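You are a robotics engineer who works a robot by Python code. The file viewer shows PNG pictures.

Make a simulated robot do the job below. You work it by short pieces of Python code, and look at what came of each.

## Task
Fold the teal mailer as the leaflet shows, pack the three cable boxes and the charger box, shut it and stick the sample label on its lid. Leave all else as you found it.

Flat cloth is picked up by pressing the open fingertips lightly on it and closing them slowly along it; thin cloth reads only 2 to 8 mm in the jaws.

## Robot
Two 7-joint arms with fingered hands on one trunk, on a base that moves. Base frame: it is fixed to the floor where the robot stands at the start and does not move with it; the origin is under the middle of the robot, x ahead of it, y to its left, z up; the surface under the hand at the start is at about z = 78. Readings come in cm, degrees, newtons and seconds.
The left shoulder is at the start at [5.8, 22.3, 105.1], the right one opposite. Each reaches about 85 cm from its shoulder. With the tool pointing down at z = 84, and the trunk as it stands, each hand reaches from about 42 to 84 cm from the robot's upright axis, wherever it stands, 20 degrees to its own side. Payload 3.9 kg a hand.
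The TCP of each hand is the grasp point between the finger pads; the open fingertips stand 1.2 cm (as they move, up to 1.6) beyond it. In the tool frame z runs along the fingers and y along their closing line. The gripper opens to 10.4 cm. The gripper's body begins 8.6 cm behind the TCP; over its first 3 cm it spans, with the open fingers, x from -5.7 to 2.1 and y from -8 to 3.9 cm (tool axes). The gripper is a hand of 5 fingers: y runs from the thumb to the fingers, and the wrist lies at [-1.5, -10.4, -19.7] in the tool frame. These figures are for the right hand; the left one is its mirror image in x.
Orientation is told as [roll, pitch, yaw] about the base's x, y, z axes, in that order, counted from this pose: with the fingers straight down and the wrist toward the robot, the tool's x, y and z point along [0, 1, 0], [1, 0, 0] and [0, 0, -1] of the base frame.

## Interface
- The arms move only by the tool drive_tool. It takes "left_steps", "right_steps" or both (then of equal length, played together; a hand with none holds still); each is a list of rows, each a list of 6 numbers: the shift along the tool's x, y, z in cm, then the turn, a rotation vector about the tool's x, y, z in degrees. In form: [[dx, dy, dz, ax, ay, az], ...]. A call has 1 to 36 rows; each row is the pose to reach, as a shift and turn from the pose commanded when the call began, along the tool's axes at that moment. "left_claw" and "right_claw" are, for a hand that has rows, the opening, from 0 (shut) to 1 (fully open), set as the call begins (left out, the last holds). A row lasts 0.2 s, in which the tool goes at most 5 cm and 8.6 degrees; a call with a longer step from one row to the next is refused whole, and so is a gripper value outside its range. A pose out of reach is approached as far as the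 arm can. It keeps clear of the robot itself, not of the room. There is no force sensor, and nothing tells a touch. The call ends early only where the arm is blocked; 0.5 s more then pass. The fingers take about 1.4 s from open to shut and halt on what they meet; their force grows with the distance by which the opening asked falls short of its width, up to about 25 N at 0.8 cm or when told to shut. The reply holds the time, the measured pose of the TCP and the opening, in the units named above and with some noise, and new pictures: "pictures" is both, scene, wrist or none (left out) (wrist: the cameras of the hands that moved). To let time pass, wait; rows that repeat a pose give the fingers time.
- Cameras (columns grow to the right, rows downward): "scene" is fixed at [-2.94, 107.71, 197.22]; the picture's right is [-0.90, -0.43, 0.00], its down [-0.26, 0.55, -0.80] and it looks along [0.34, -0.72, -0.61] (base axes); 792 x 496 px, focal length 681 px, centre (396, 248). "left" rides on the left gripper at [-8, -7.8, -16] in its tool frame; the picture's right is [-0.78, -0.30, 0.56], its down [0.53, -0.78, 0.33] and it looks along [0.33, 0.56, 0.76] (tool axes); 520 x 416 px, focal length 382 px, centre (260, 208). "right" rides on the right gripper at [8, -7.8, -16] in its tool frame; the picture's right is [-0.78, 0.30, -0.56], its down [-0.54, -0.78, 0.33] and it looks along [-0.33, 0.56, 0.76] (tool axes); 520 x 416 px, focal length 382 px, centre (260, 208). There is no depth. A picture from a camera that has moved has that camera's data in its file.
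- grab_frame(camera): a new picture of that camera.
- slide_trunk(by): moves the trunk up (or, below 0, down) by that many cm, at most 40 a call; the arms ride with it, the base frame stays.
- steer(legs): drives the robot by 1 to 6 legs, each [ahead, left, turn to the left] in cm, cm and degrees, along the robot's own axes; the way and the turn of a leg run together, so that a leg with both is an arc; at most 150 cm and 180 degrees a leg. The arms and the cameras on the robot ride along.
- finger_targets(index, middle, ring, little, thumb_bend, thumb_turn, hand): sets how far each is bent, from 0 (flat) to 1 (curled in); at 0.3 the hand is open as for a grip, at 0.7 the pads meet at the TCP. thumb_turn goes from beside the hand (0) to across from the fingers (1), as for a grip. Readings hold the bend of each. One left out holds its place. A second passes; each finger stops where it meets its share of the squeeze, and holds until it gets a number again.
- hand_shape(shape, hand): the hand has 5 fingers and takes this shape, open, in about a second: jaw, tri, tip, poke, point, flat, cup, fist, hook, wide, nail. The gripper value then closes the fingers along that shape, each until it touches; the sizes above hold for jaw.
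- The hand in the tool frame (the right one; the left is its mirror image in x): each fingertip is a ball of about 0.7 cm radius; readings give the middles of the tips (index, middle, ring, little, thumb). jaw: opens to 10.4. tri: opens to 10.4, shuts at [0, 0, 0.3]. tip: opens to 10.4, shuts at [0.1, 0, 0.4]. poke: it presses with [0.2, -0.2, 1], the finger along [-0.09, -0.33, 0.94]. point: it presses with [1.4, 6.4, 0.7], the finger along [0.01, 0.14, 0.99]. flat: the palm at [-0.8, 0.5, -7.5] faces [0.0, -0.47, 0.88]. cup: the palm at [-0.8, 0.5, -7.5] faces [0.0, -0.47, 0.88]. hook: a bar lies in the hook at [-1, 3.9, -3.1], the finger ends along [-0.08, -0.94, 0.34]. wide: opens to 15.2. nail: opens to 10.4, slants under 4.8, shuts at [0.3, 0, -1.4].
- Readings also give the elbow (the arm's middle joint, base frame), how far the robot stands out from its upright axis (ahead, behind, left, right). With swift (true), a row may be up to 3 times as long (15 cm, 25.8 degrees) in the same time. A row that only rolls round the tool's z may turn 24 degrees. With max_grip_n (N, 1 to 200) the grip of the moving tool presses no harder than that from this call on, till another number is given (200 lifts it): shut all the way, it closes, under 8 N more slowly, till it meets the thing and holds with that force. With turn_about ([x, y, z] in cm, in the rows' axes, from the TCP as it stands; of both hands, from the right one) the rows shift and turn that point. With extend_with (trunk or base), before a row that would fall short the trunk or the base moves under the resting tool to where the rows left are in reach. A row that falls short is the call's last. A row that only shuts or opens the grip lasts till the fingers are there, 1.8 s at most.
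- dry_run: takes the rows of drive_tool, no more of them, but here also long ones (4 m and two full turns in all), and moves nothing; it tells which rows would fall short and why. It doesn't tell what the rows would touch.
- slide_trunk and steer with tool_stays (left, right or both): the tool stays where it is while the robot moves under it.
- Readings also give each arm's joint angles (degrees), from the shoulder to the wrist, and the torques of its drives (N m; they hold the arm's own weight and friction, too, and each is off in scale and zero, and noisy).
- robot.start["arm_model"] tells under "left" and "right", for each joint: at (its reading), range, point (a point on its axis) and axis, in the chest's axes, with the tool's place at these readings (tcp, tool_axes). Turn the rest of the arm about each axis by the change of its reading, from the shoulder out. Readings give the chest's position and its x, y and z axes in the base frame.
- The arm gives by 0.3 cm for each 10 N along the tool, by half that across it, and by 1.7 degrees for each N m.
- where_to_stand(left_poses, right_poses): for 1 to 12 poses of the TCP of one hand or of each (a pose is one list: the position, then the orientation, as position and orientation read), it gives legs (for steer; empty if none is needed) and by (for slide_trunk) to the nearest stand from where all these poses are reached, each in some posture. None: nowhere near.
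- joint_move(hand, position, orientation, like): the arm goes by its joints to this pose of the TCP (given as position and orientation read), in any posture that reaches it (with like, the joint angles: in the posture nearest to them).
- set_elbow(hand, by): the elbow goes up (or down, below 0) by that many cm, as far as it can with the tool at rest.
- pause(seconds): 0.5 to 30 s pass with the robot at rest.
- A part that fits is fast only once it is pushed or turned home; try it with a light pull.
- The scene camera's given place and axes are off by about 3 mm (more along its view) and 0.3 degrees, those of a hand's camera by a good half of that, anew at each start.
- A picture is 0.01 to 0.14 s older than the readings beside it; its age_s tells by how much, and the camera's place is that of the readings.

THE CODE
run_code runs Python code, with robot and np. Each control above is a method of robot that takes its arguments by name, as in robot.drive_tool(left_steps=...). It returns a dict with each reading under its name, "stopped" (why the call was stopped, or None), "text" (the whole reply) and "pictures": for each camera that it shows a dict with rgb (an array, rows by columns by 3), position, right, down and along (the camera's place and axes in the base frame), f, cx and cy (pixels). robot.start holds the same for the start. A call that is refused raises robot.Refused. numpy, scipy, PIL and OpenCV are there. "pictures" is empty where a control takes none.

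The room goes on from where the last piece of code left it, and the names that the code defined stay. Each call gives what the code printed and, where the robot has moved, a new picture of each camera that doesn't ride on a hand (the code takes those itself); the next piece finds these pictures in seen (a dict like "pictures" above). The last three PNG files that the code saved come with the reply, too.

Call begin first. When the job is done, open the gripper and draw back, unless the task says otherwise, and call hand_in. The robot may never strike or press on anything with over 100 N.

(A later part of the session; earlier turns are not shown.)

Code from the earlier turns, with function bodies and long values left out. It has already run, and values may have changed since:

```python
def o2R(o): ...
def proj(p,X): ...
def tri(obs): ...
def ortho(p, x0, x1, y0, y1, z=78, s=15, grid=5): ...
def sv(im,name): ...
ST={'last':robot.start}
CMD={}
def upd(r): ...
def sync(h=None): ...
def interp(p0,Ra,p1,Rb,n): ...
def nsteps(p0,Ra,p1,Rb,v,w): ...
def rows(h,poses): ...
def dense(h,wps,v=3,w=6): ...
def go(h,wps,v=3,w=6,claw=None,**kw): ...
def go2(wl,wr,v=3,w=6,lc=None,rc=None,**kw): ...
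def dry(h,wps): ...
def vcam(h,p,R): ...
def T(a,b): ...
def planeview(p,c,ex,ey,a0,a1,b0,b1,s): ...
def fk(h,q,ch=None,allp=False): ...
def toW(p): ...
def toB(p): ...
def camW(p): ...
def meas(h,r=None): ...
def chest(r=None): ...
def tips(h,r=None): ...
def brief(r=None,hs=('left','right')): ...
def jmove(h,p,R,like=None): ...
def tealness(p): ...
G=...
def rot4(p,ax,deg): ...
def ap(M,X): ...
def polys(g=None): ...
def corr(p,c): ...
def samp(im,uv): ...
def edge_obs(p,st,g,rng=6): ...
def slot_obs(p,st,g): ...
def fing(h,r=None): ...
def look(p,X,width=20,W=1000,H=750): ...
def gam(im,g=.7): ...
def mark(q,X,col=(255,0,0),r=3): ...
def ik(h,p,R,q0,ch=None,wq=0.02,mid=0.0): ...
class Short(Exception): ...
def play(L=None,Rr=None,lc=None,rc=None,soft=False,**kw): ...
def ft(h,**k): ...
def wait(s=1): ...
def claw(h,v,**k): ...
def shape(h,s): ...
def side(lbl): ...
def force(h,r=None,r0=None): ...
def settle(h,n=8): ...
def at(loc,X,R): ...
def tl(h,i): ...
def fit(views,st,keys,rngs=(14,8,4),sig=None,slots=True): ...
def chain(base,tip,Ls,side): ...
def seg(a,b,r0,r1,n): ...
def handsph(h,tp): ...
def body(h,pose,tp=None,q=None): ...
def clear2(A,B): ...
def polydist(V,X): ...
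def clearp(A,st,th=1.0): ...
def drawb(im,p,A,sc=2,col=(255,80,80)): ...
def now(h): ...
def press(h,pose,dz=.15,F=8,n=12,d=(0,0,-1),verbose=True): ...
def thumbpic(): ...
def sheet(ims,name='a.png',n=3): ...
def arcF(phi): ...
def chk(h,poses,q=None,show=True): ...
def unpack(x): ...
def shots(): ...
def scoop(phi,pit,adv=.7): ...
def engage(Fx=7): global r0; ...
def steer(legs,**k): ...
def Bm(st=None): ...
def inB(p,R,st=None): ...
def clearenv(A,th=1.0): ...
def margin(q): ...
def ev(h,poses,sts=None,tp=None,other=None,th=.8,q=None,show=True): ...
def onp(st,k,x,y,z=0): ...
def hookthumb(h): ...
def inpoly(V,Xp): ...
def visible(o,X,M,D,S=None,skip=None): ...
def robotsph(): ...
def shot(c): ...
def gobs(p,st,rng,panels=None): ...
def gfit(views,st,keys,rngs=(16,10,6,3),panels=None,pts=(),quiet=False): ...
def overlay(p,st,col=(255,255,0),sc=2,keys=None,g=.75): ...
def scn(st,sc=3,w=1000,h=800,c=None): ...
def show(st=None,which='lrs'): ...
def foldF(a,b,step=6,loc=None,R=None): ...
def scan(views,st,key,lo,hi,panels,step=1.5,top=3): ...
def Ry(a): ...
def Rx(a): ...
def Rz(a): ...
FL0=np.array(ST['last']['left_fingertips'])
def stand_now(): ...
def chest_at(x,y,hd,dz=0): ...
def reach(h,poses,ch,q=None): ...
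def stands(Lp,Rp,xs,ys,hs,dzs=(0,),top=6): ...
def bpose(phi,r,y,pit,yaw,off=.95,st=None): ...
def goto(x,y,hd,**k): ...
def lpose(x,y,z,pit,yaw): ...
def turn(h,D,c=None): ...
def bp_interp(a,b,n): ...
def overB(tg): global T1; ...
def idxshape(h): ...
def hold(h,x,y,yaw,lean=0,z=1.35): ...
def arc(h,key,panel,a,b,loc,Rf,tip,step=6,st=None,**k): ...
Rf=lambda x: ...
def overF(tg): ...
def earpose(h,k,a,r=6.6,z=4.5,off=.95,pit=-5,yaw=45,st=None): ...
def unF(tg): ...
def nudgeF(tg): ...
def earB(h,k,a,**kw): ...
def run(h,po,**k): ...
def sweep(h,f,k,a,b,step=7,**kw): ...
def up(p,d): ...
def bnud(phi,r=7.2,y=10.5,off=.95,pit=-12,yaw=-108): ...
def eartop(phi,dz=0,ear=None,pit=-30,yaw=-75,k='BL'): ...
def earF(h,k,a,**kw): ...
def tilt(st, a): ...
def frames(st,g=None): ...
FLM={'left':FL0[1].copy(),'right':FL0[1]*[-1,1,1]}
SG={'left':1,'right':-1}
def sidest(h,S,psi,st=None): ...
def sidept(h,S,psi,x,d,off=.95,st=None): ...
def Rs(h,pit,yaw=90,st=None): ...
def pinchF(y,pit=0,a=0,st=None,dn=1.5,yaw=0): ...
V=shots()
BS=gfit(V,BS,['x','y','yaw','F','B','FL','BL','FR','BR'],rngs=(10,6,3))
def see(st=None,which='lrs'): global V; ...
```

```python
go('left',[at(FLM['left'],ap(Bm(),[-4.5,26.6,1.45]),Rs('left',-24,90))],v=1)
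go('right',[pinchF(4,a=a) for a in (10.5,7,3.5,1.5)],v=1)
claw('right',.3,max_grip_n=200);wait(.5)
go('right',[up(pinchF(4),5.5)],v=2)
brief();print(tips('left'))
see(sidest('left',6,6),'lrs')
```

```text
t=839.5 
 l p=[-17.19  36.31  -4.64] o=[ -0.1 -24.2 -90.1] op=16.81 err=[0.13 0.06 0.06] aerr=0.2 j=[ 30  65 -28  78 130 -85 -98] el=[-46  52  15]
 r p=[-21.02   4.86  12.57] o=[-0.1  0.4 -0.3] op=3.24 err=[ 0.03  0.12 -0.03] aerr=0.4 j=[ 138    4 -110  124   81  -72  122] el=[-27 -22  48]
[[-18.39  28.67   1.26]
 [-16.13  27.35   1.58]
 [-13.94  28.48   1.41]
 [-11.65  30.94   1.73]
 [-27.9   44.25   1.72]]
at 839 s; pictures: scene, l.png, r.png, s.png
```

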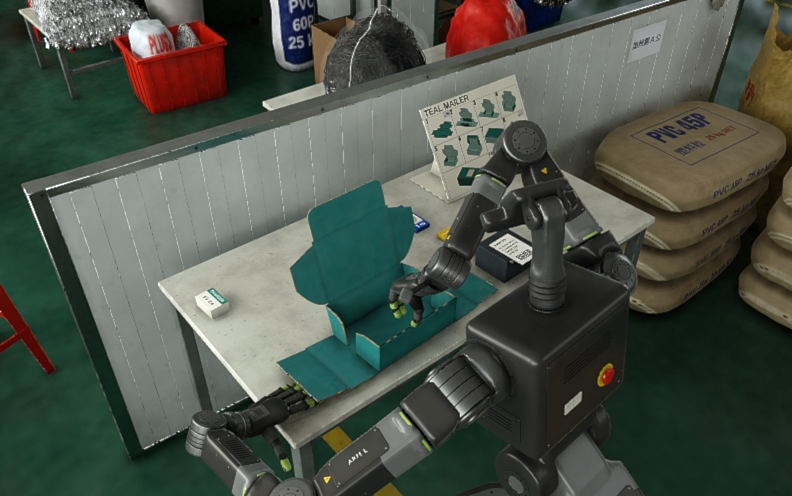

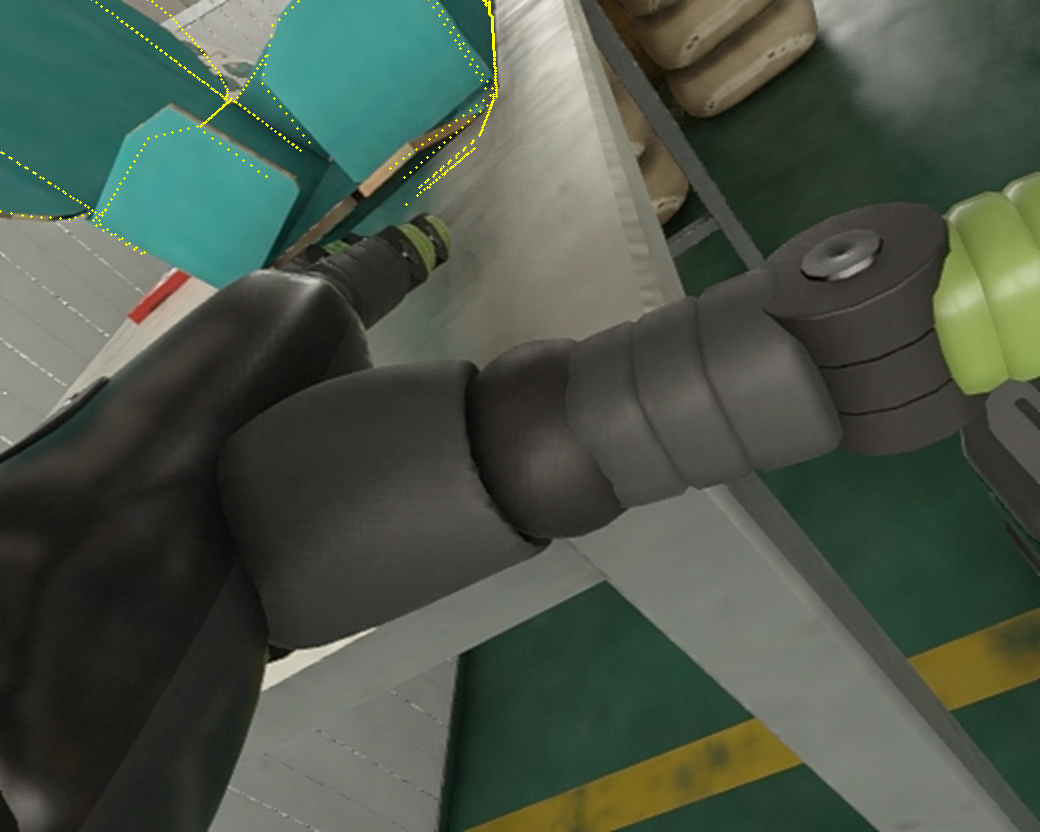

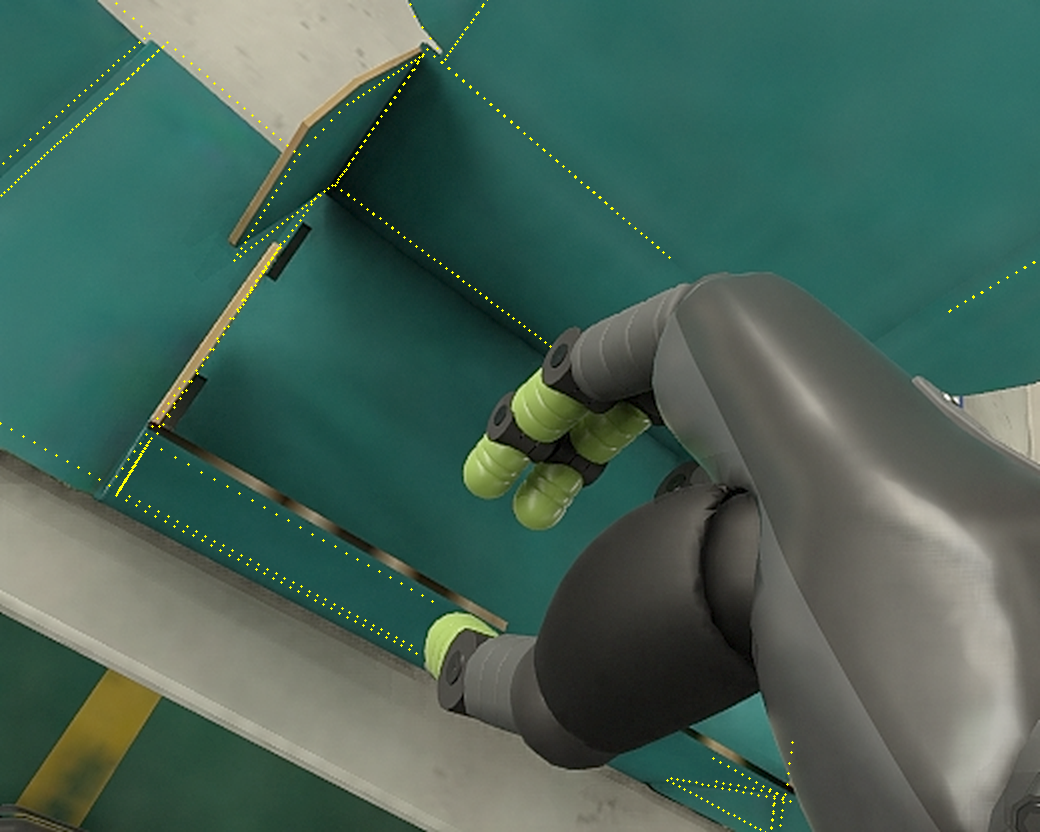

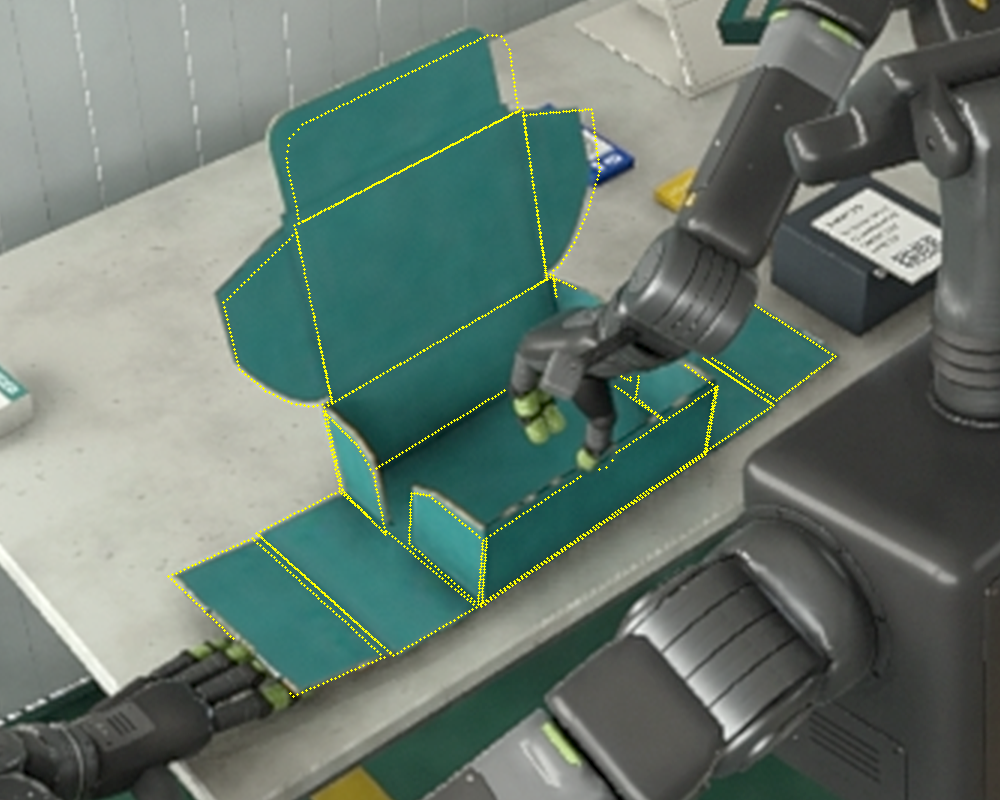

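```python
BS.update(B=77,F=86,x=-11.9,y=.85)
HR=hold('right',0.3,-5,88)
w=[up(HR,[-1,0,11])]
go('right',w,w=8,claw=.8);settle('right')
ev('right',[up(HR,6),up(HR,3),HR],sidest('left',92,90),None,None,th=2.5)
fing('right');brief()
```

```text
0 [ 96  39 -87 103 105 -58 -29] e=0.0 | FR/thumbtip:1.9+  
  1 [ 85  38 -78 102  97 -62 -29] e=0.0 | IL/index:2.5- BR/thumb:2.5+ BR/thumbtip:2.4+ FR/thumb:1.3+ FR/thumbtip:1.4+  
  2 [ 77  37 -73 101  92 -64 -30] e=0.0 | base/thumbtip:0.4+ base/indextip:0.4+ base/middle:2.1+ base/middletip:0.3+ base/index:2.1+ BR/thumb:2.1+ BR/thumbtip:2.2+ FR/thumb:1.2+ FR/thumbtip:1.3+ SR/thumbtip:2.3+ table/thumbtip:0.6 table/indextip:0.6 table/middle:2.3 table/middletip:0.5 table/index:2.3 
right tri op 8.24 bend [0.38, 0.38, 0.95, 0.96, 0.39, 0.99] tips [[0.9, 4.97, 0.37], [-0.94, 4.77, 0.43], [-2.48, -0.69, -5.51], [-3.63, -0.93, -6.32], [0.03, -4.98, 0.35]]
t=843.1 
 l p=[-17.19  36.31  -4.63] o=[ -0.1 -24.2 -90.1] op=16.81 err=[0.13 0.06 0.07] aerr=0.2 j=[ 29  65 -28  78 130 -86 -98] el=[-45  52  15]
 r p=[-12.48  -3.99  12.66] o=[ 0.   0.1 87.8] op=8.24 err=[0.14 0.16 0.01] aerr=0.1 j=[ 117   38 -105  104  121  -50  -32] el=[-27 -41  36]
at 843 s; pictures: scene
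```

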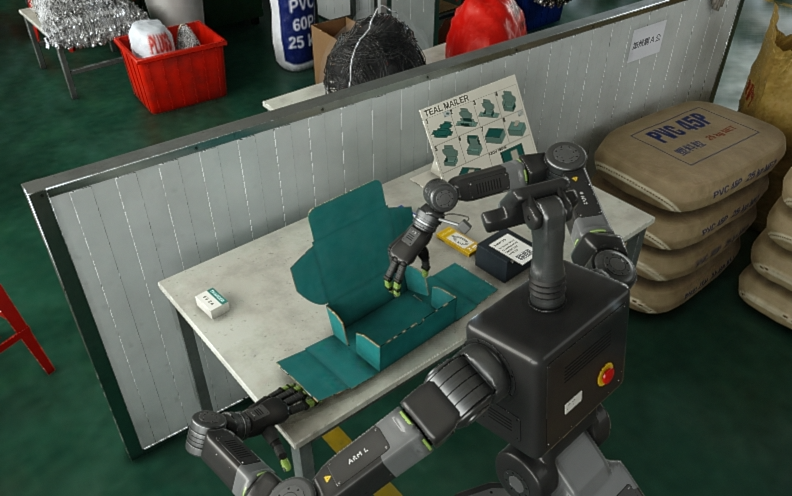

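```python
go('right',[up(HR,2)],v=3)
f=press('right',HR,dz=.2,F=13)
def flatpose(h,S,psi,x=-3,d=5.5,pit=-24,yaw=90): return at(FLM[h],sidept(h,S,psi,x,d),Rs(h,pit,yaw))
ST['r0left']=ST['last']
go('left',[flatpose('left',12,12,-4.5,4.9),flatpose('left',20,20,-4,5.1),flatpose('left',32,26,-3,5.3),flatpose('left',45,28,-2,5.4)],v=1.5)
print(force('left',None,ST['r0left']));brief()
st=sidest('left',45,28)
V=shots()
st=gfit(V,st,['x','y','yaw','F','B','SL','PL','IL'],rngs=(14,10,6,3));show(st)
```

```text
0.20 [0.07 0.07 0.05] [1.12 1.06 7.01 7.82 1.16] [-0.8   0.4   0.89]
  0.40 [0.09 0.11 0.21] [1.09 1.03 6.98 7.79 1.11] [-1.08  0.36  2.86]
  0.60 [0.11 0.24 0.24] [0.95 1.02 6.8  7.62 0.91] [-1.48  1.5   5.61]
  0.80 [0.09 0.25 0.46] [0.99 0.93 6.83 7.65 0.91] [-1.91 -0.23  9.77]
  1.00 [0.04 0.2  0.8 ] [1.15 1.19 6.97 7.78 1.02] [-1.61 -0.67 12.15]
  1.20 [-0.05  0.12  0.97] [1.09 1.21 6.94 7.76 1.07] [-2.88 -1.61 15.58]
[-2.68  3.84  1.11]
t=851.2 
 l p=[-14.89  31.39   5.4 ] o=[  0.1 -24.2 -90.1] op=16.81 err=[0.07 0.07 0.05] aerr=0.3 j=[ 40  66 -28  89 130 -84 -81] el=[-43  52  17]
 r p=[-11.46  -3.97   1.38] o=[-0.5 -0.6 87.9] op=8.10 err=[0.15 0.18 0.93] aerr=0.8 j=[ 105   36 -111  101  114  -39  -38] el=[-25 -40  30]
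[142, 128, 453] med 0.60 {'x': -12.34, 'y': 0.83, 'yaw': 0.43, 'F': 88.56, 'B': 74.53, 'SL': 54.93, 'PL': -54.28, 'IL': 65.25}
at 851 s; pictures: scene, l.png, r.png, s.png
```

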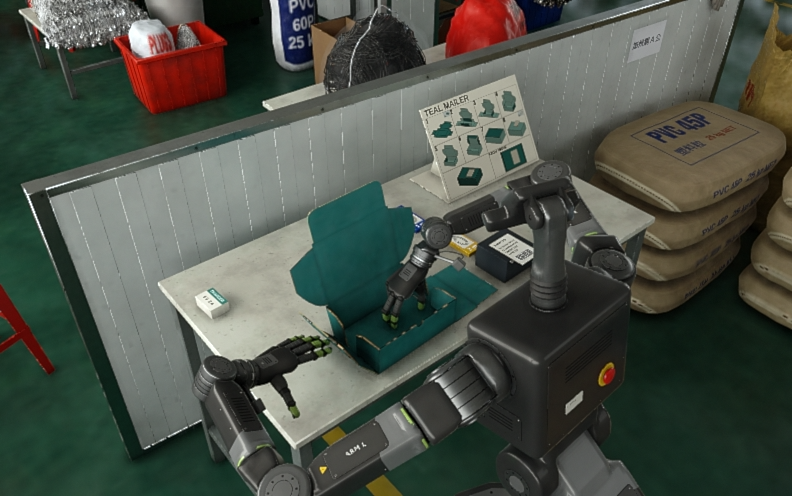

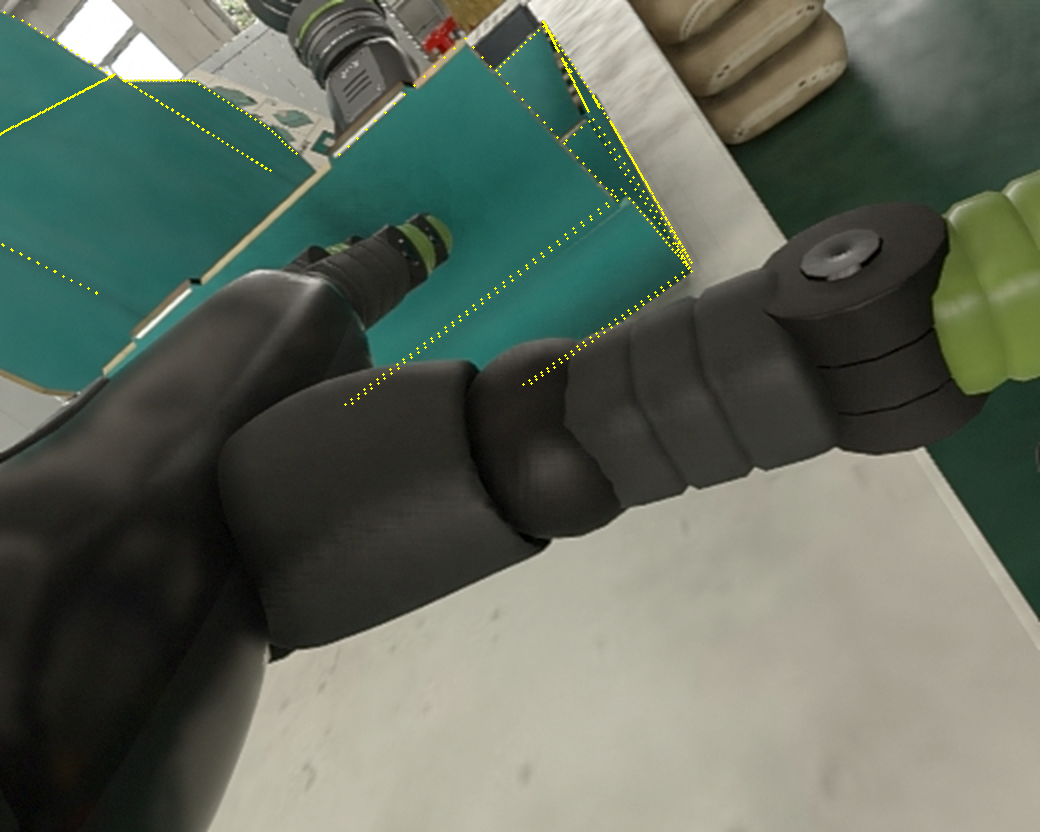

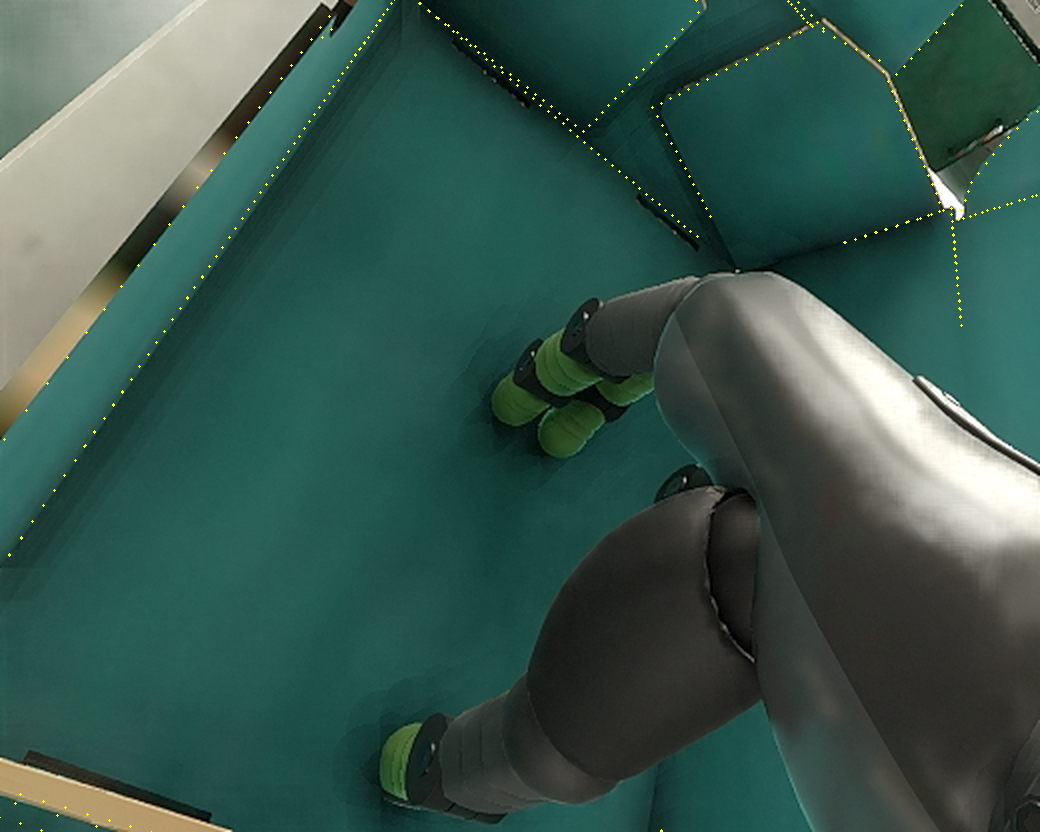

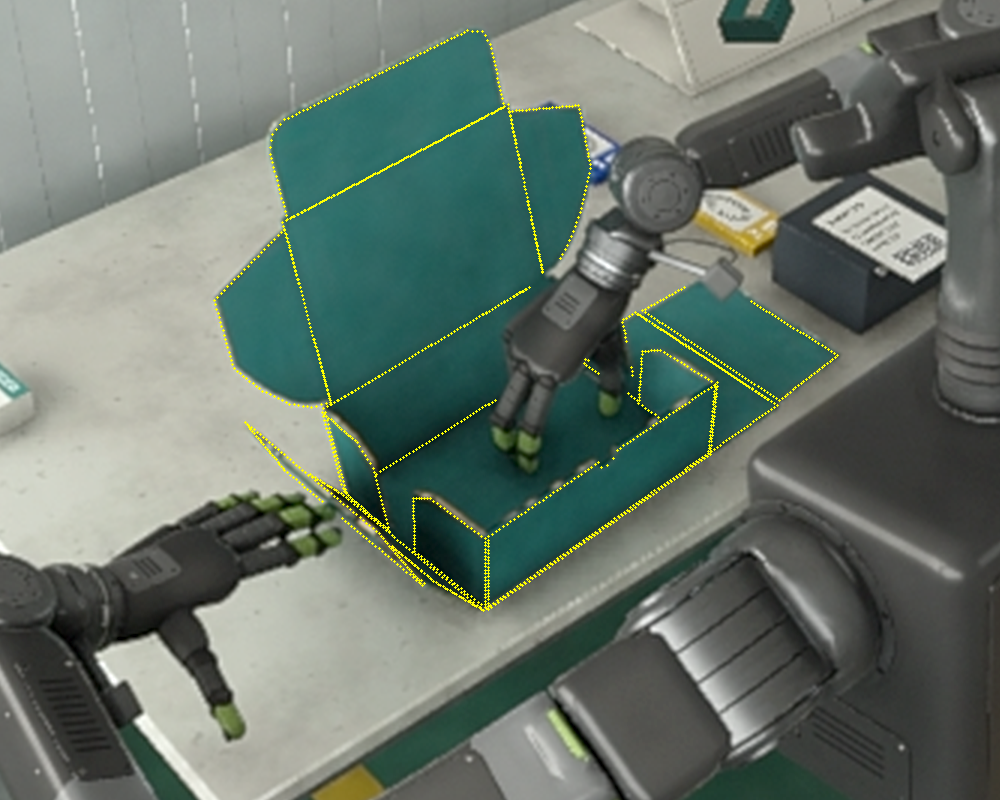

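```python
BS.update(x=-12.3,y=.83,yaw=.3,F=88,B=74.5)
go('left',[flatpose('left',S,ps,-1,5.3) for S,ps in ((55,25),(66,25),(78,25),(88,27))],v=1.5)
r1=ST['last']
go('left',[flatpose('left',92,36,-1,5.3,-26)],v=1)
print(force('left',None,r1));brief()
def sfit(V,st,k,keys=('x','y','yaw','F','B'),rngs=(12,8,5,3)):
    # fit side angle and total roll angle with the two spine creases tied
    return gfit(V,dict(st),list(keys)+['S'+k,'I'+k],rngs=rngs)
st=sidest('left',91,36,dict(BS,BL=90,FL=90))
V=shots();st=sfit(V,st,'L');show(st)
```

```text
[-0.37  1.24  1.01]
t=854.4 
 l p=[-14.53  19.49   7.43] o=[ -0.  -26.2 -89.6] op=16.81 err=[0.05 0.15 0.03] aerr=0.2 j=[ 44  58 -31 102 122 -72 -64] el=[-40  50  14]
 r p=[-11.44  -3.94   1.37] o=[-0.5 -0.7 87.8] op=8.05 err=[0.18 0.21 0.92] aerr=0.9 j=[ 105   36 -111  101  114  -39  -37] el=[-25 -40  31]
[99, 118, 369] med 0.53 {'x': -12.34, 'y': 0.81, 'yaw': 0.2, 'F': 88.81, 'B': 74.5, 'SL': 93.36, 'IL': 14.5}
at 854 s; pictures: scene, l.png, r.png, s.png
```

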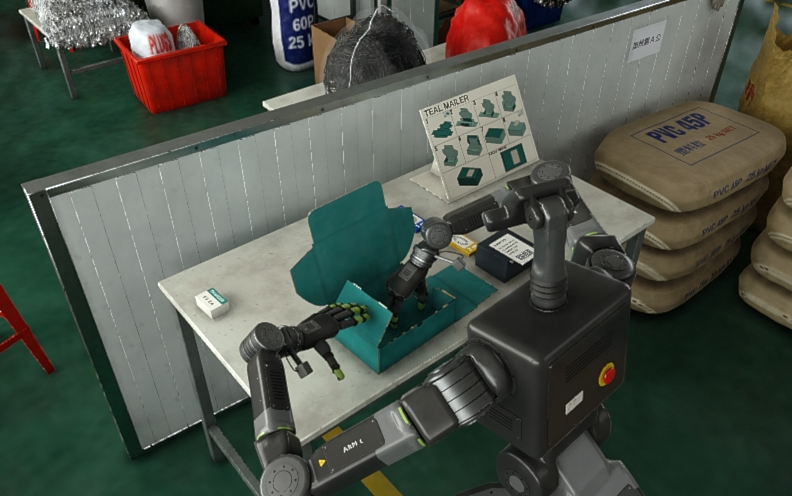

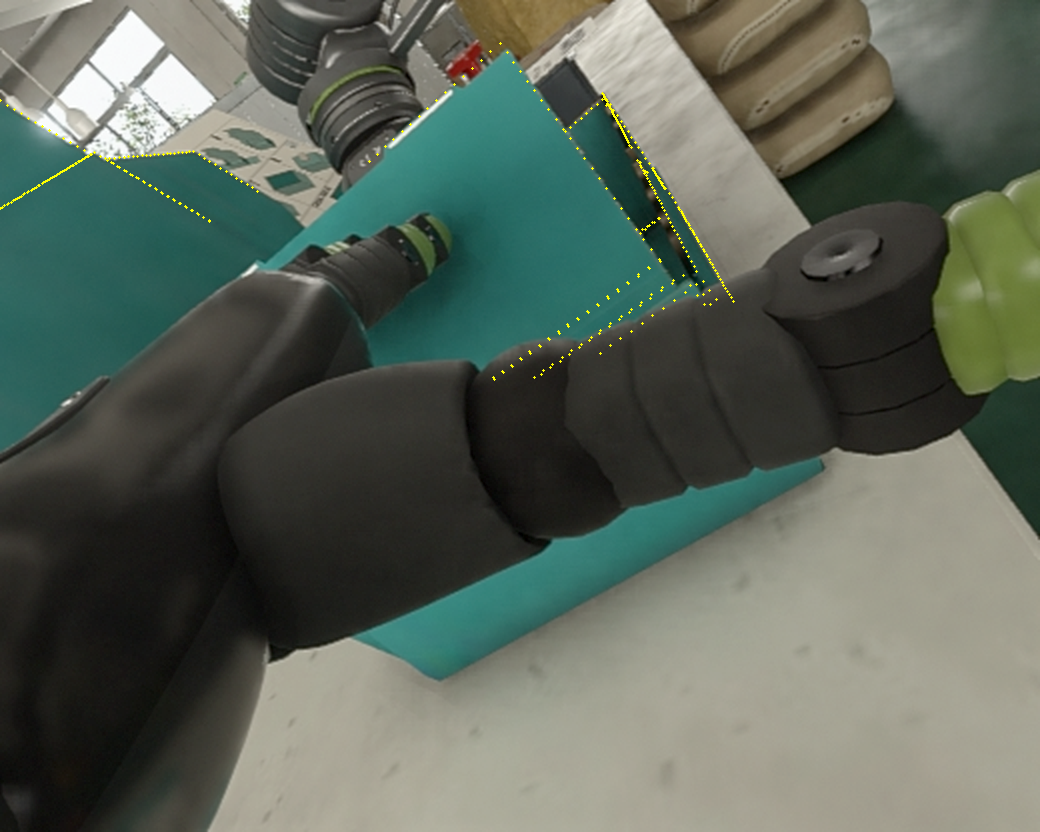

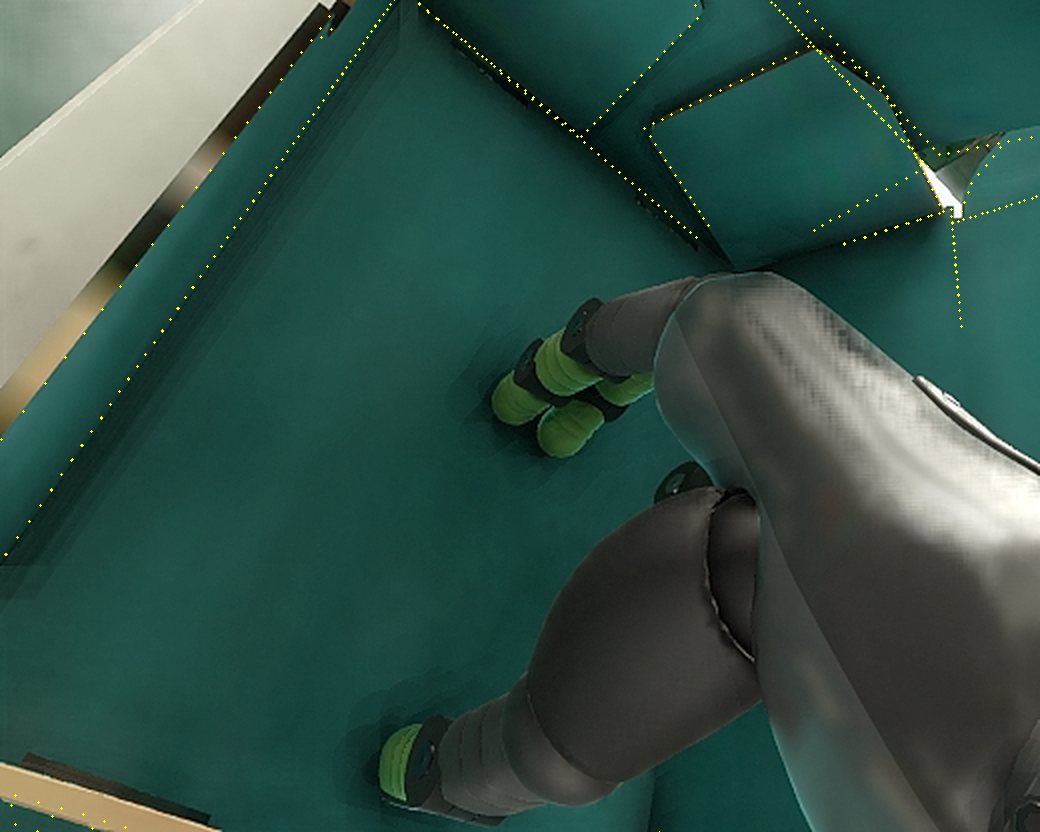

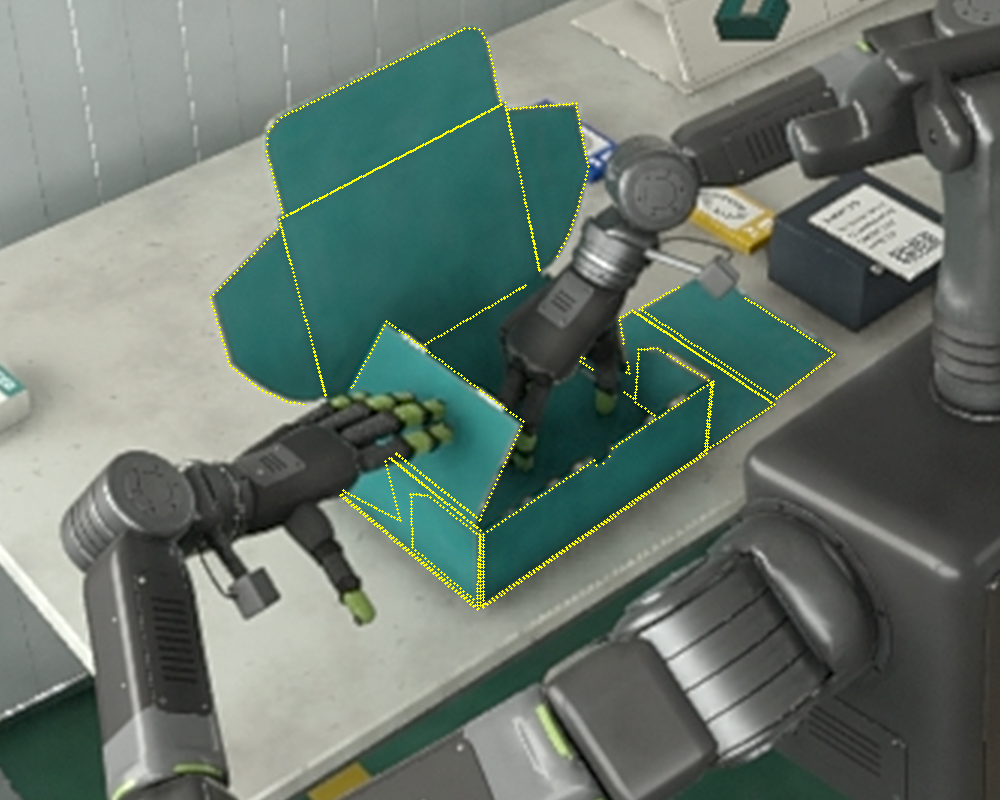

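```python
go('left',[flatpose('left',92,48,-1,5.3,-24)],v=1)
go('left',[flatpose('left',S,ps,-1,5.3) for S,ps in ((88,27),(75,20),(60,12),(48,8))],v=2)
st=sidest('left',60,8,dict(BS,BL=86,FL=89))
V=shots();st=sfit(V,st,'L');show(st,'ls')
BS.update({k:st[k] for k in ('SL','PL','IL','BL','FL')})
IDF={'left':FL0[0].copy(),'right':FL0[0]*[-1,1,1]}
def wingback(h,B,off=1.0,lx=27.,ly=14.5,pit=-24):
    k='WL' if h=='left' else 'WR'
    return at(IDF[h],onp(dict(BS,B=B),k,lx,SG[h]*ly,-off),Rs(h,pit,90))
ps=[up(wingback('left',70),[0,9,0]),wingback('left',70),wingback('left',80),wingback('left',90)]
print(ev('left',ps,[BS,BS,dict(BS,B=80),dict(BS,B=90)],FL0,now('right'),th=1.5))
print(clearp(now('right'),dict(BS,B=92),2))
```

```text
[137, 132, 409] med 0.57 {'x': -12.34, 'y': 0.67, 'yaw': 0.53, 'F': 88.5, 'B': 74.58, 'SL': 61.27, 'IL': 4.93}
  0 [  89   29  -29   17   95 -109  -95] e=1.5 |   (26.9, 'indextip', 'palm')
  1 [  80   26  -28   37   99 -101  -80] e=0.0 | WL/index:1.0- WL/indextip:1.4-  (19.4, 'indextip', 'palm')
  2 [ 74  33 -29  54 105 -98 -72] e=0.0 | WL/index:-0.1- WL/indextip:0.1-  (18.3, 'indextip', 'palm')
  3 [ 69  38 -30  66 110 -95 -66] e=0.0 | WL/index:0.4- WL/indextip:0.3-  (17.3, 'indextip', 'palm')
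(1.5412861649532241, 6.187555126799211)
base/thumbtip:0.1+ base/indextip:0.2+ base/middle:1.9+ base/middletip:0.3+ base/index:1.9+ Lid/palm:1.8+ BR/thumb:1.9+ BR/thumbtip:2.0+ FR/thumb:1.5+ FR/thumbtip:1.5+
at 857 s; pictures: scene, l.png, s.png
```

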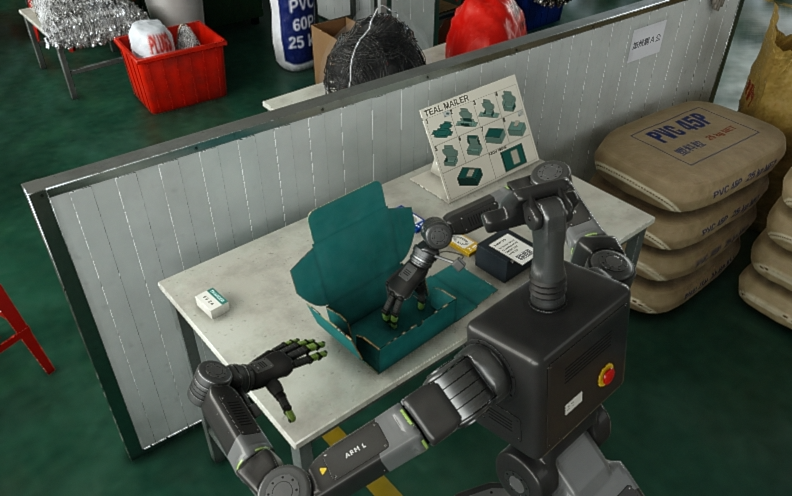

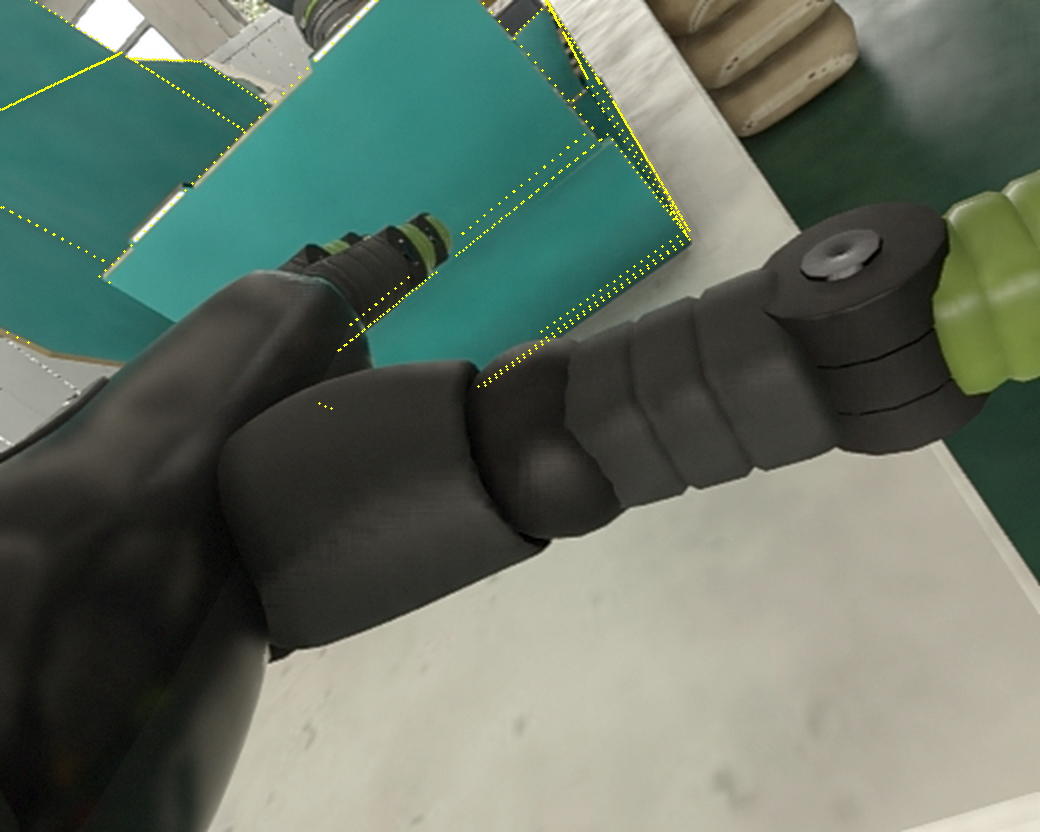

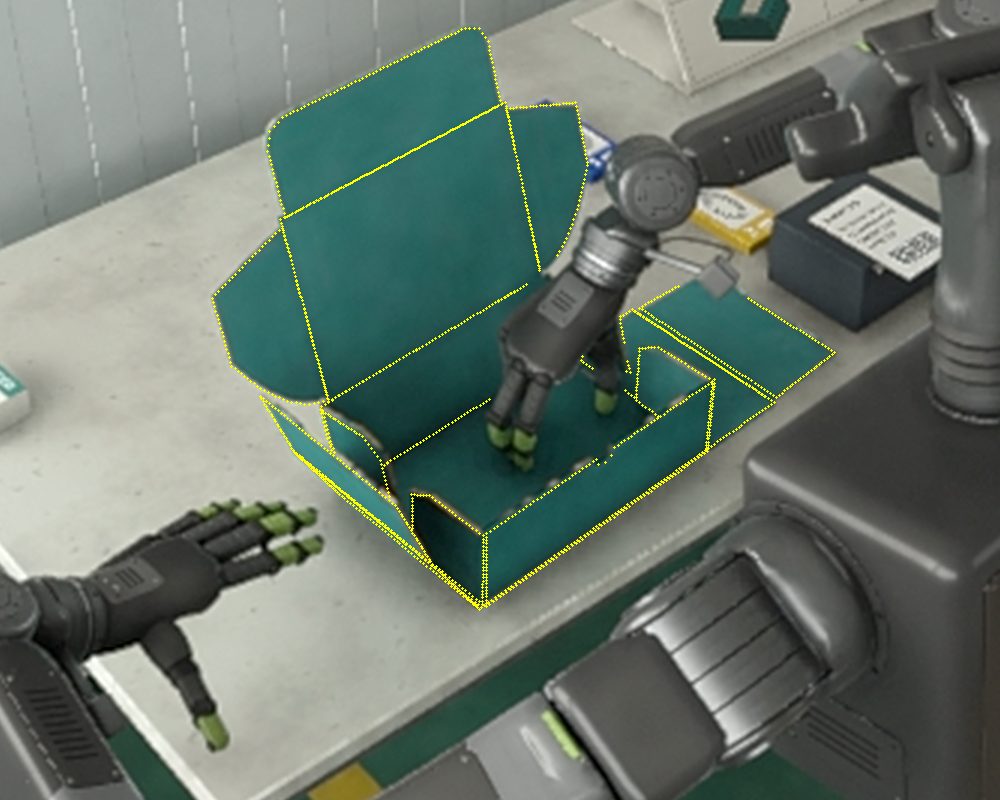

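```python
def wingback(h,B,off=1.0,lx=25.,ly=16,pit=-24,yaw=82):
    k='WL' if h=='left' else 'WR'
    return at(IDF[h],onp(dict(BS,B=B),k,lx,SG[h]*ly,-off),Rs(h,pit,yaw))
a0=up(wingback('left',71),[0,6.5,0])
w=[(CMD['left'][0]+[2,2,4],CMD['left'][1]),a0,wingback('left',71)]
d=dense('left',w,4,8)
print(ev('left',d,BS,FL0,now('right'),th=1.5))
print(ev('left',[wingback('left',80),wingback('left',92)],[dict(BS,B=80),dict(BS,B=90)],FL0,now('right'),th=1.5))
```

```text
0 [ 42  63 -23  84 126 -90 -78] e=0.0 |   (22.4, 'middletip', 'index')
  1 [ 46  61 -21  81 125 -95 -76] e=0.0 |   (24.0, 'middletip', 'index')
  2 [ 54  55 -24  74 120 -96 -75] e=0.0 |   (23.5, 'middletip', 'palm')
  3 [ 60  50 -27  66 115 -96 -75] e=0.0 |   (23.7, 'middletip', 'palm')
  4 [ 67  44 -29  57 111 -97 -76] e=0.0 |   (24.4, 'middletip', 'palm')
  5 [ 74  38 -30  45 106 -97 -79] e=0.0 |   (25.2, 'indextip', 'palm')
  6 [ 71  37 -29  52 105 -94 -74] e=0.0 | WL/index:1.1- WL/indextip:1.1-  (22.4, 'indextip', 'palm')
  7 [ 69  36 -30  57 105 -91 -70] e=0.0 | WL/index:0.2- WL/indextip:0.8-  (19.6, 'indextip', 'palm')
(2.1212661461853284e-05, 17.592976927775638)
  0 [ 67  42 -33  66 111 -87 -67] e=0.0 | WL/index:-0.5- WL/indextip:-0.0-  (18.7, 'indextip', 'palm')
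  1 [ 61  46 -30  77 112 -85 -62] e=0.0 | WL/middle:1.4- WL/index:-0.6- WL/indextip:-0.3-  (17.6, 'indextip', 'palm')
(7.398993757729258e-06, 28.47813329634188)
at 857 s; pictures: none, as the robot has not moved
```

```python
a0=up(wingback('left',69.5),[0,6.5,0])
go('left',[(CMD['left'][0]+[2,2,4],CMD['left'][1]),a0,wingback('left',69.5)],v=3)
go('left',[wingback('left',b) for b in (75,80,85,90,93)],v=1.5)
V=shots();st=gfit(V,dict(BS,B=90,WL=5,Lid=3),['B','Lid','WL'],rngs=(12,8,5,3))
go('left',[wingback('left',b) for b in (85,78,74)],v=1.5)
go('left',[up(wingback('left',74),[0,7.5,0])],v=2)
V=shots();BS=gfit(V,dict(BS,B=79,WL=0),['x','y','yaw','F','B','Lid','WL','SL','IL'],rngs=(12,8,5,3));show(BS,'s')
```

```text
[53, 110, 412] med 0.65 {'B': 94.09, 'Lid': -2.86, 'WL': 0.73}
[54, 125, 392] med 0.58 {'x': -12.3, 'y': 0.74, 'yaw': 0.26, 'F': 88.55, 'B': 81.84, 'Lid': -1.31, 'WL': -0.1, 'SL': 62.21, 'IL': 5.05}
at 864 s; pictures: scene, s.png
```

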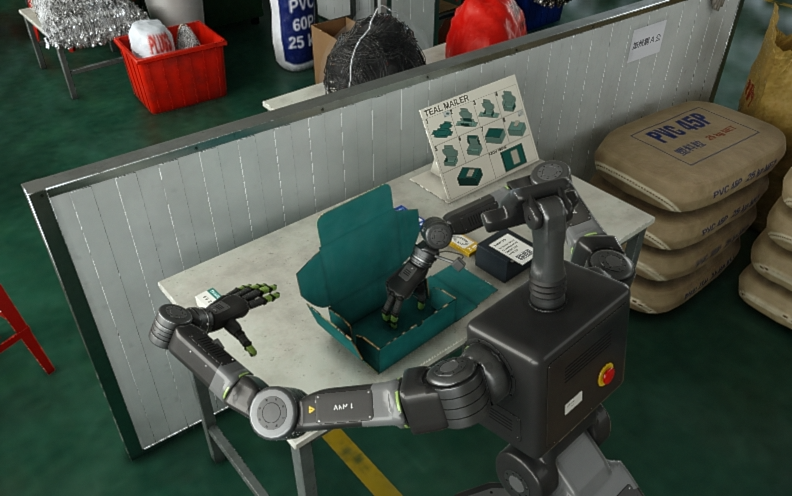

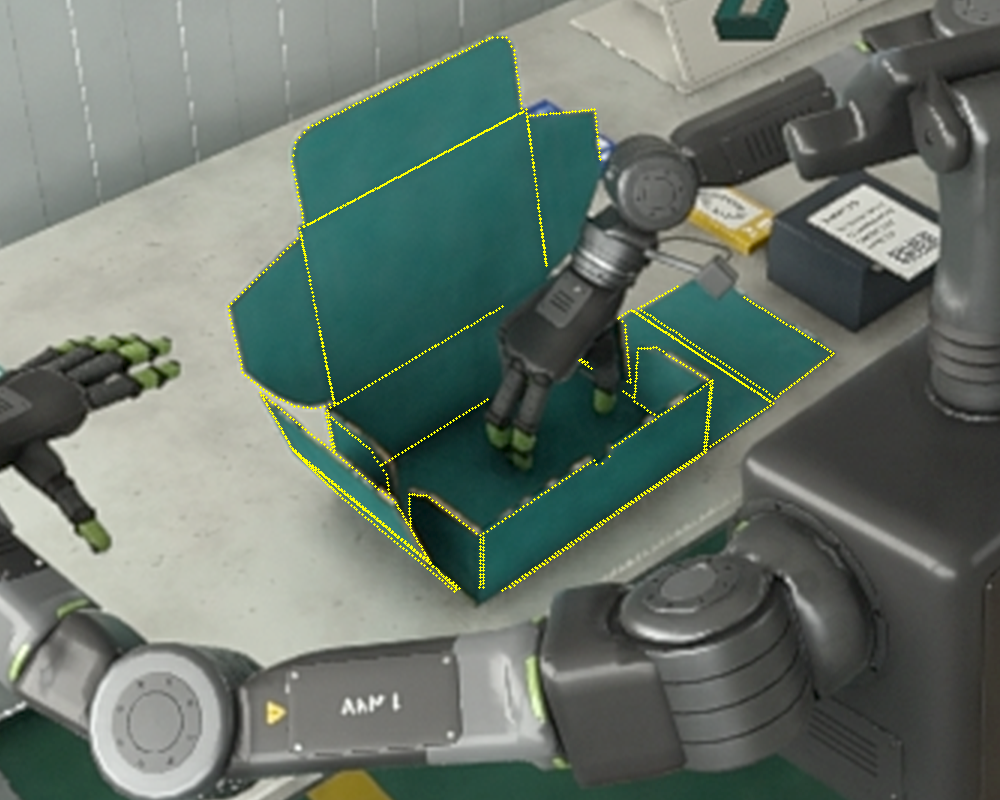

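```python
JT=np.array([[0.6,5.9,0.3],[-1.1,5.9,0.4],[-2.8,6,0],[-4.3,5.7,-1.9],[0,-6,0.2]]);JS=np.array([[0.6,0.7,0.4],[-1.1,0.7,0.4],[-2.7,0.8,0],[-4.2,1,-1.2],[0,-0.8,0.3]])
def jawtips(h,c):
    t=JS+(JT-JS)*c
    return t*[-1,1,1] if h=='left' else t
def rollpose(h,psi,S=90,d=5.8,zt=None,x=-1.2,st=None,sq=0):
    st=st or BS;g=SG[h]
    Bi=np.linalg.inv(Bm(st))
    Fp=ap(Bi,sidept(h,S,psi,0,d,.92,st))
    zt=np.interp(psi,[50,60,90,120,150,180],[6,6,5.5,5,3.9,2.7]) if zt is None else zt
    Tp=np.array([0,g*(G['b']+1.0),zt])
    v=Fp-Tp;D=np.hypot(v[1],v[2]);pit=-np.degrees(np.arctan2(v[2],-g*v[1]))
    R=o2R([0,pit,-g*90]);m=(Fp+Tp)/2;m[0]=x
    p=m-R@np.array([0,0,.3])
    return inB(p,R,st),(D-1.5-sq)/10.4,pit
for psi in (50,60,75,90,105,120,135,150,165,175,180):
    po,c,pit=rollpose('left',psi)
    print(psi,round(c,2),round(pit),end=' ')
    ev('left',[po],sidest('left',90,psi,dict(BS,BL=90,FL=90)),jawtips('left',c),now('right'),th=.8)
go('left',[up(CMD['left'],[-6,3,0]),flatpose('left',40,8,-1,5.3)],v=3)
shape('left','jaw');claw('left',.75,max_grip_n=15);settle('left');fing('left');print(jawtips('left',.75))
```

```text
50 0.73 -56   0 [ 31  34 -12  97 126 -74 -69] e=0.0 | FL/thumbtip:0.7- SL/thumbtip:0.3- IL/ringtip:0.5- IL/middletip:0.1- IL/indextip:0.2-  (8.5, 'middletip', 'palm')
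60 0.72 -49   0 [ 34  38 -17 100 123 -72 -66] e=0.0 | FL/thumbtip:0.7- SL/thumbtip:0.3- IL/ringtip:0.5- IL/middletip:0.1- IL/indextip:0.2-  (7.6, 'middletip', 'palm')
75 0.7 -40   0 [ 39  42 -23 103 118 -70 -61] e=0.0 | FL/thumbtip:0.7- SL/thumbtip:0.3- IL/ringtip:0.5- IL/middletip:0.1- IL/indextip:0.2-  (6.4, 'ringtip', 'palm')
90 0.67 -31   0 [ 45  45 -31 105 112 -69 -55] e=0.0 | FL/thumbtip:0.7- SL/thumbtip:0.3- IL/ringtip:0.5- IL/middletip:0.1- IL/indextip:0.2-  (5.5, 'middletip', 'index')
105 0.62 -22   0 [ 52  46 -38 106 107 -70 -49] e=0.0 | FL/thumbtip:0.7- SL/thumbtip:0.3- IL/ringtip:0.5- IL/middletip:0.1- IL/indextip:0.2-  (4.7, 'middletip', 'index')
120 0.55 -14   0 [ 58  46 -45 107 101 -72 -43] e=0.0 | FL/thumbtip:0.7- SL/thumbtip:0.3- IL/ringtip:0.5- IL/middletip:0.1- IL/indextip:0.2-  (4.5, 'middletip', 'index')
135 0.47 -8   0 [ 62  46 -49 108  97 -74 -40] e=0.0 | FL/thumbtip:0.7- SL/thumbtip:0.3- IL/ringtip:0.4- IL/middletip:0.1- IL/indextip:0.1-  (4.6, 'middle', 'index')
150 0.37 -2   0 [ 65  45 -53 108  94 -76 -37] e=0.0 | FL/thumbtip:0.6- SL/thumbtip:0.3- IL/ringtip:0.4- IL/middletip:0.1- IL/indextip:0.1-  (5.0, 'ring', 'middle')
165 0.24 1   0 [ 66  45 -55 108  92 -77 -36] e=0.0 | FL/thumbtip:0.6- SL/thumbtip:0.3- IL/ringtip:0.4- IL/middletip:0.1- IL/indextip:0.2-  (5.6, 'ring', 'middle')
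175 0.15 1   0 [ 66  46 -55 108  92 -77 -37] e=0.0 | FL/thumbtip:0.6- SL/thumbtip:0.3- IL/littletip:0.6- IL/indextip:0.2- IL/ringtip:0.3- IL/middle:0.8- IL/middletip:0.2-  (6.4, 'ring', 'middle')
180 0.1 0   0 [ 64  46 -54 107  93 -76 -38] e=0.0 | BL/ringtip:0.6+ BL/middletip:0.8+ BL/littletip:0.7+ FL/middletip:0.6+ FL/thumbtip:0.6- FL/indextip:0.5+ SL/thumbtip:0.3- PL/little:0.8+ IL/little:0.5- IL/littletip:0.4- IL/indextip:0.2- IL/ringtip:0.3- IL/middle:0.7- IL/middletip:0.2-  (6.9, 'ring', 'middle')
left jaw op 8.51 bend [0.39, 0.39, 0.41, 0.41, 0.36, 0.98] tips [[-0.57, 4.65, 0.47], [1.03, 4.76, 0.39], [2.8, 4.5, 0.01], [4.34, 4.61, -1.42], [0.0, -5.32, 0.42]]
[[-0.6   4.6   0.33]
 [ 1.1   4.6   0.4 ]
 [ 2.77  4.7   0.  ]
 [ 4.28  4.53 -1.72]
 [-0.   -4.7   0.23]]
at 874 s; pictures: scene
```

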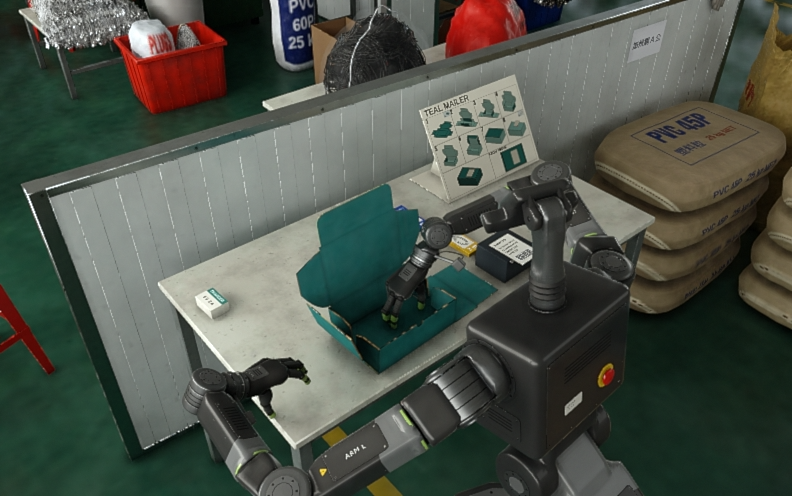

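```python
def jawpush(h,S,psi,pit=-54,x=-1.2,d=5.6,off=.92):
    g=SG[h];t=(tl(h,0)+tl(h,1))/2;t[0]=0
    return at(t,sidept(h,S,psi,x,d,off),Rs(h,pit,90))
w=[jawpush('left',50,10),jawpush('left',62,12),jawpush('left',74,20),jawpush('left',86,27),jawpush('left',91,40)]
ev('left',w,[sidest('left',*a) for a in ((62,10),(62,12),(74,20),(86,27),(91,40))],None,now('right'),th=1)
go('left',w[:1],v=2)
go('left',w[1:],v=1.5)
def rel(h):
    t=np.array([ap(np.linalg.inv(Bm()),x) for x in tips(h)]);t[:,1]=SG[h]*t[:,1]-G['b'];return t
def rollstep(h,psi,**k):
    po,c,pit=rollpose(h,psi,**k)
    go(h,[po],v=.8,w=3,claw=float(np.clip(c,0,1)))
    t=rel(h);print(psi,'c=%.2f'%c,'op',ST['last'][h+'_opening'] if h+'_opening' in ST['last'] else '', 'mid',t[1],'idx',t[0],'thumb',t[4],'err',meas(h)[0]-CMD[h][0])
for psi in (50,62,75): rollstep('left',psi)
st=sidest('left',91,75,dict(BS,BL=90,FL=90))
V=shots();st=sfit(V,st,'L');show(st)
```

```text
0 [ 30  46  -7  82 137 -90 -80] e=0.0 |   (20.6, 'middletip', 'index')
  1 [ 30  39  -1  87 130 -90 -72] e=0.0 | IL/indextip:0.2- IL/ringtip:0.6- IL/middle:0.8- IL/middletip:0.2- IL/index:0.8-  (18.6, 'middletip', 'index')
  2 [ 30  35  -1  93 125 -87 -67] e=0.0 | IL/ringtip:0.7- IL/middletip:0.2- IL/indextip:0.2-  (15.5, 'middletip', 'palm')
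  3 [ 31  32  -3  96 122 -84 -64] e=0.0 | IL/ringtip:0.7- IL/middletip:0.2- IL/indextip:0.2-  (12.0, 'middletip', 'palm')
  4 [ 31  29  -5  98 119 -81 -64] e=0.0 | IL/ringtip:0.6- IL/middletip:0.3- IL/indextip:0.2-  (9.5, 'middletip', 'palm')
50 c=0.73 op 7.64 mid [ 0.03 -4.12 13.61] idx [-1.5  -4.12 13.6 ] thumb [-0.94  1.13  6.  ] err [0.24 0.1  0.14]
62 c=0.72 op 7.69 mid [ 0.   -4.96 12.69] idx [-1.54 -4.89 12.49] thumb [-0.95  1.27  5.86] err [0.22 0.19 0.09]
75 c=0.70 op 6.91 mid [ 0.02 -5.5  11.35] idx [-1.64 -5.53 11.23] thumb [-1.02  1.    5.95] err [0.18 0.14 0.1 ]
[139, 131, 343] med 0.55 {'x': -12.32, 'y': 0.83, 'yaw': 0.09, 'F': 89.13, 'B': 81.89, 'SL': 94.02, 'IL': 33.31}
at 883 s; pictures: scene, l.png, r.png, s.png
```

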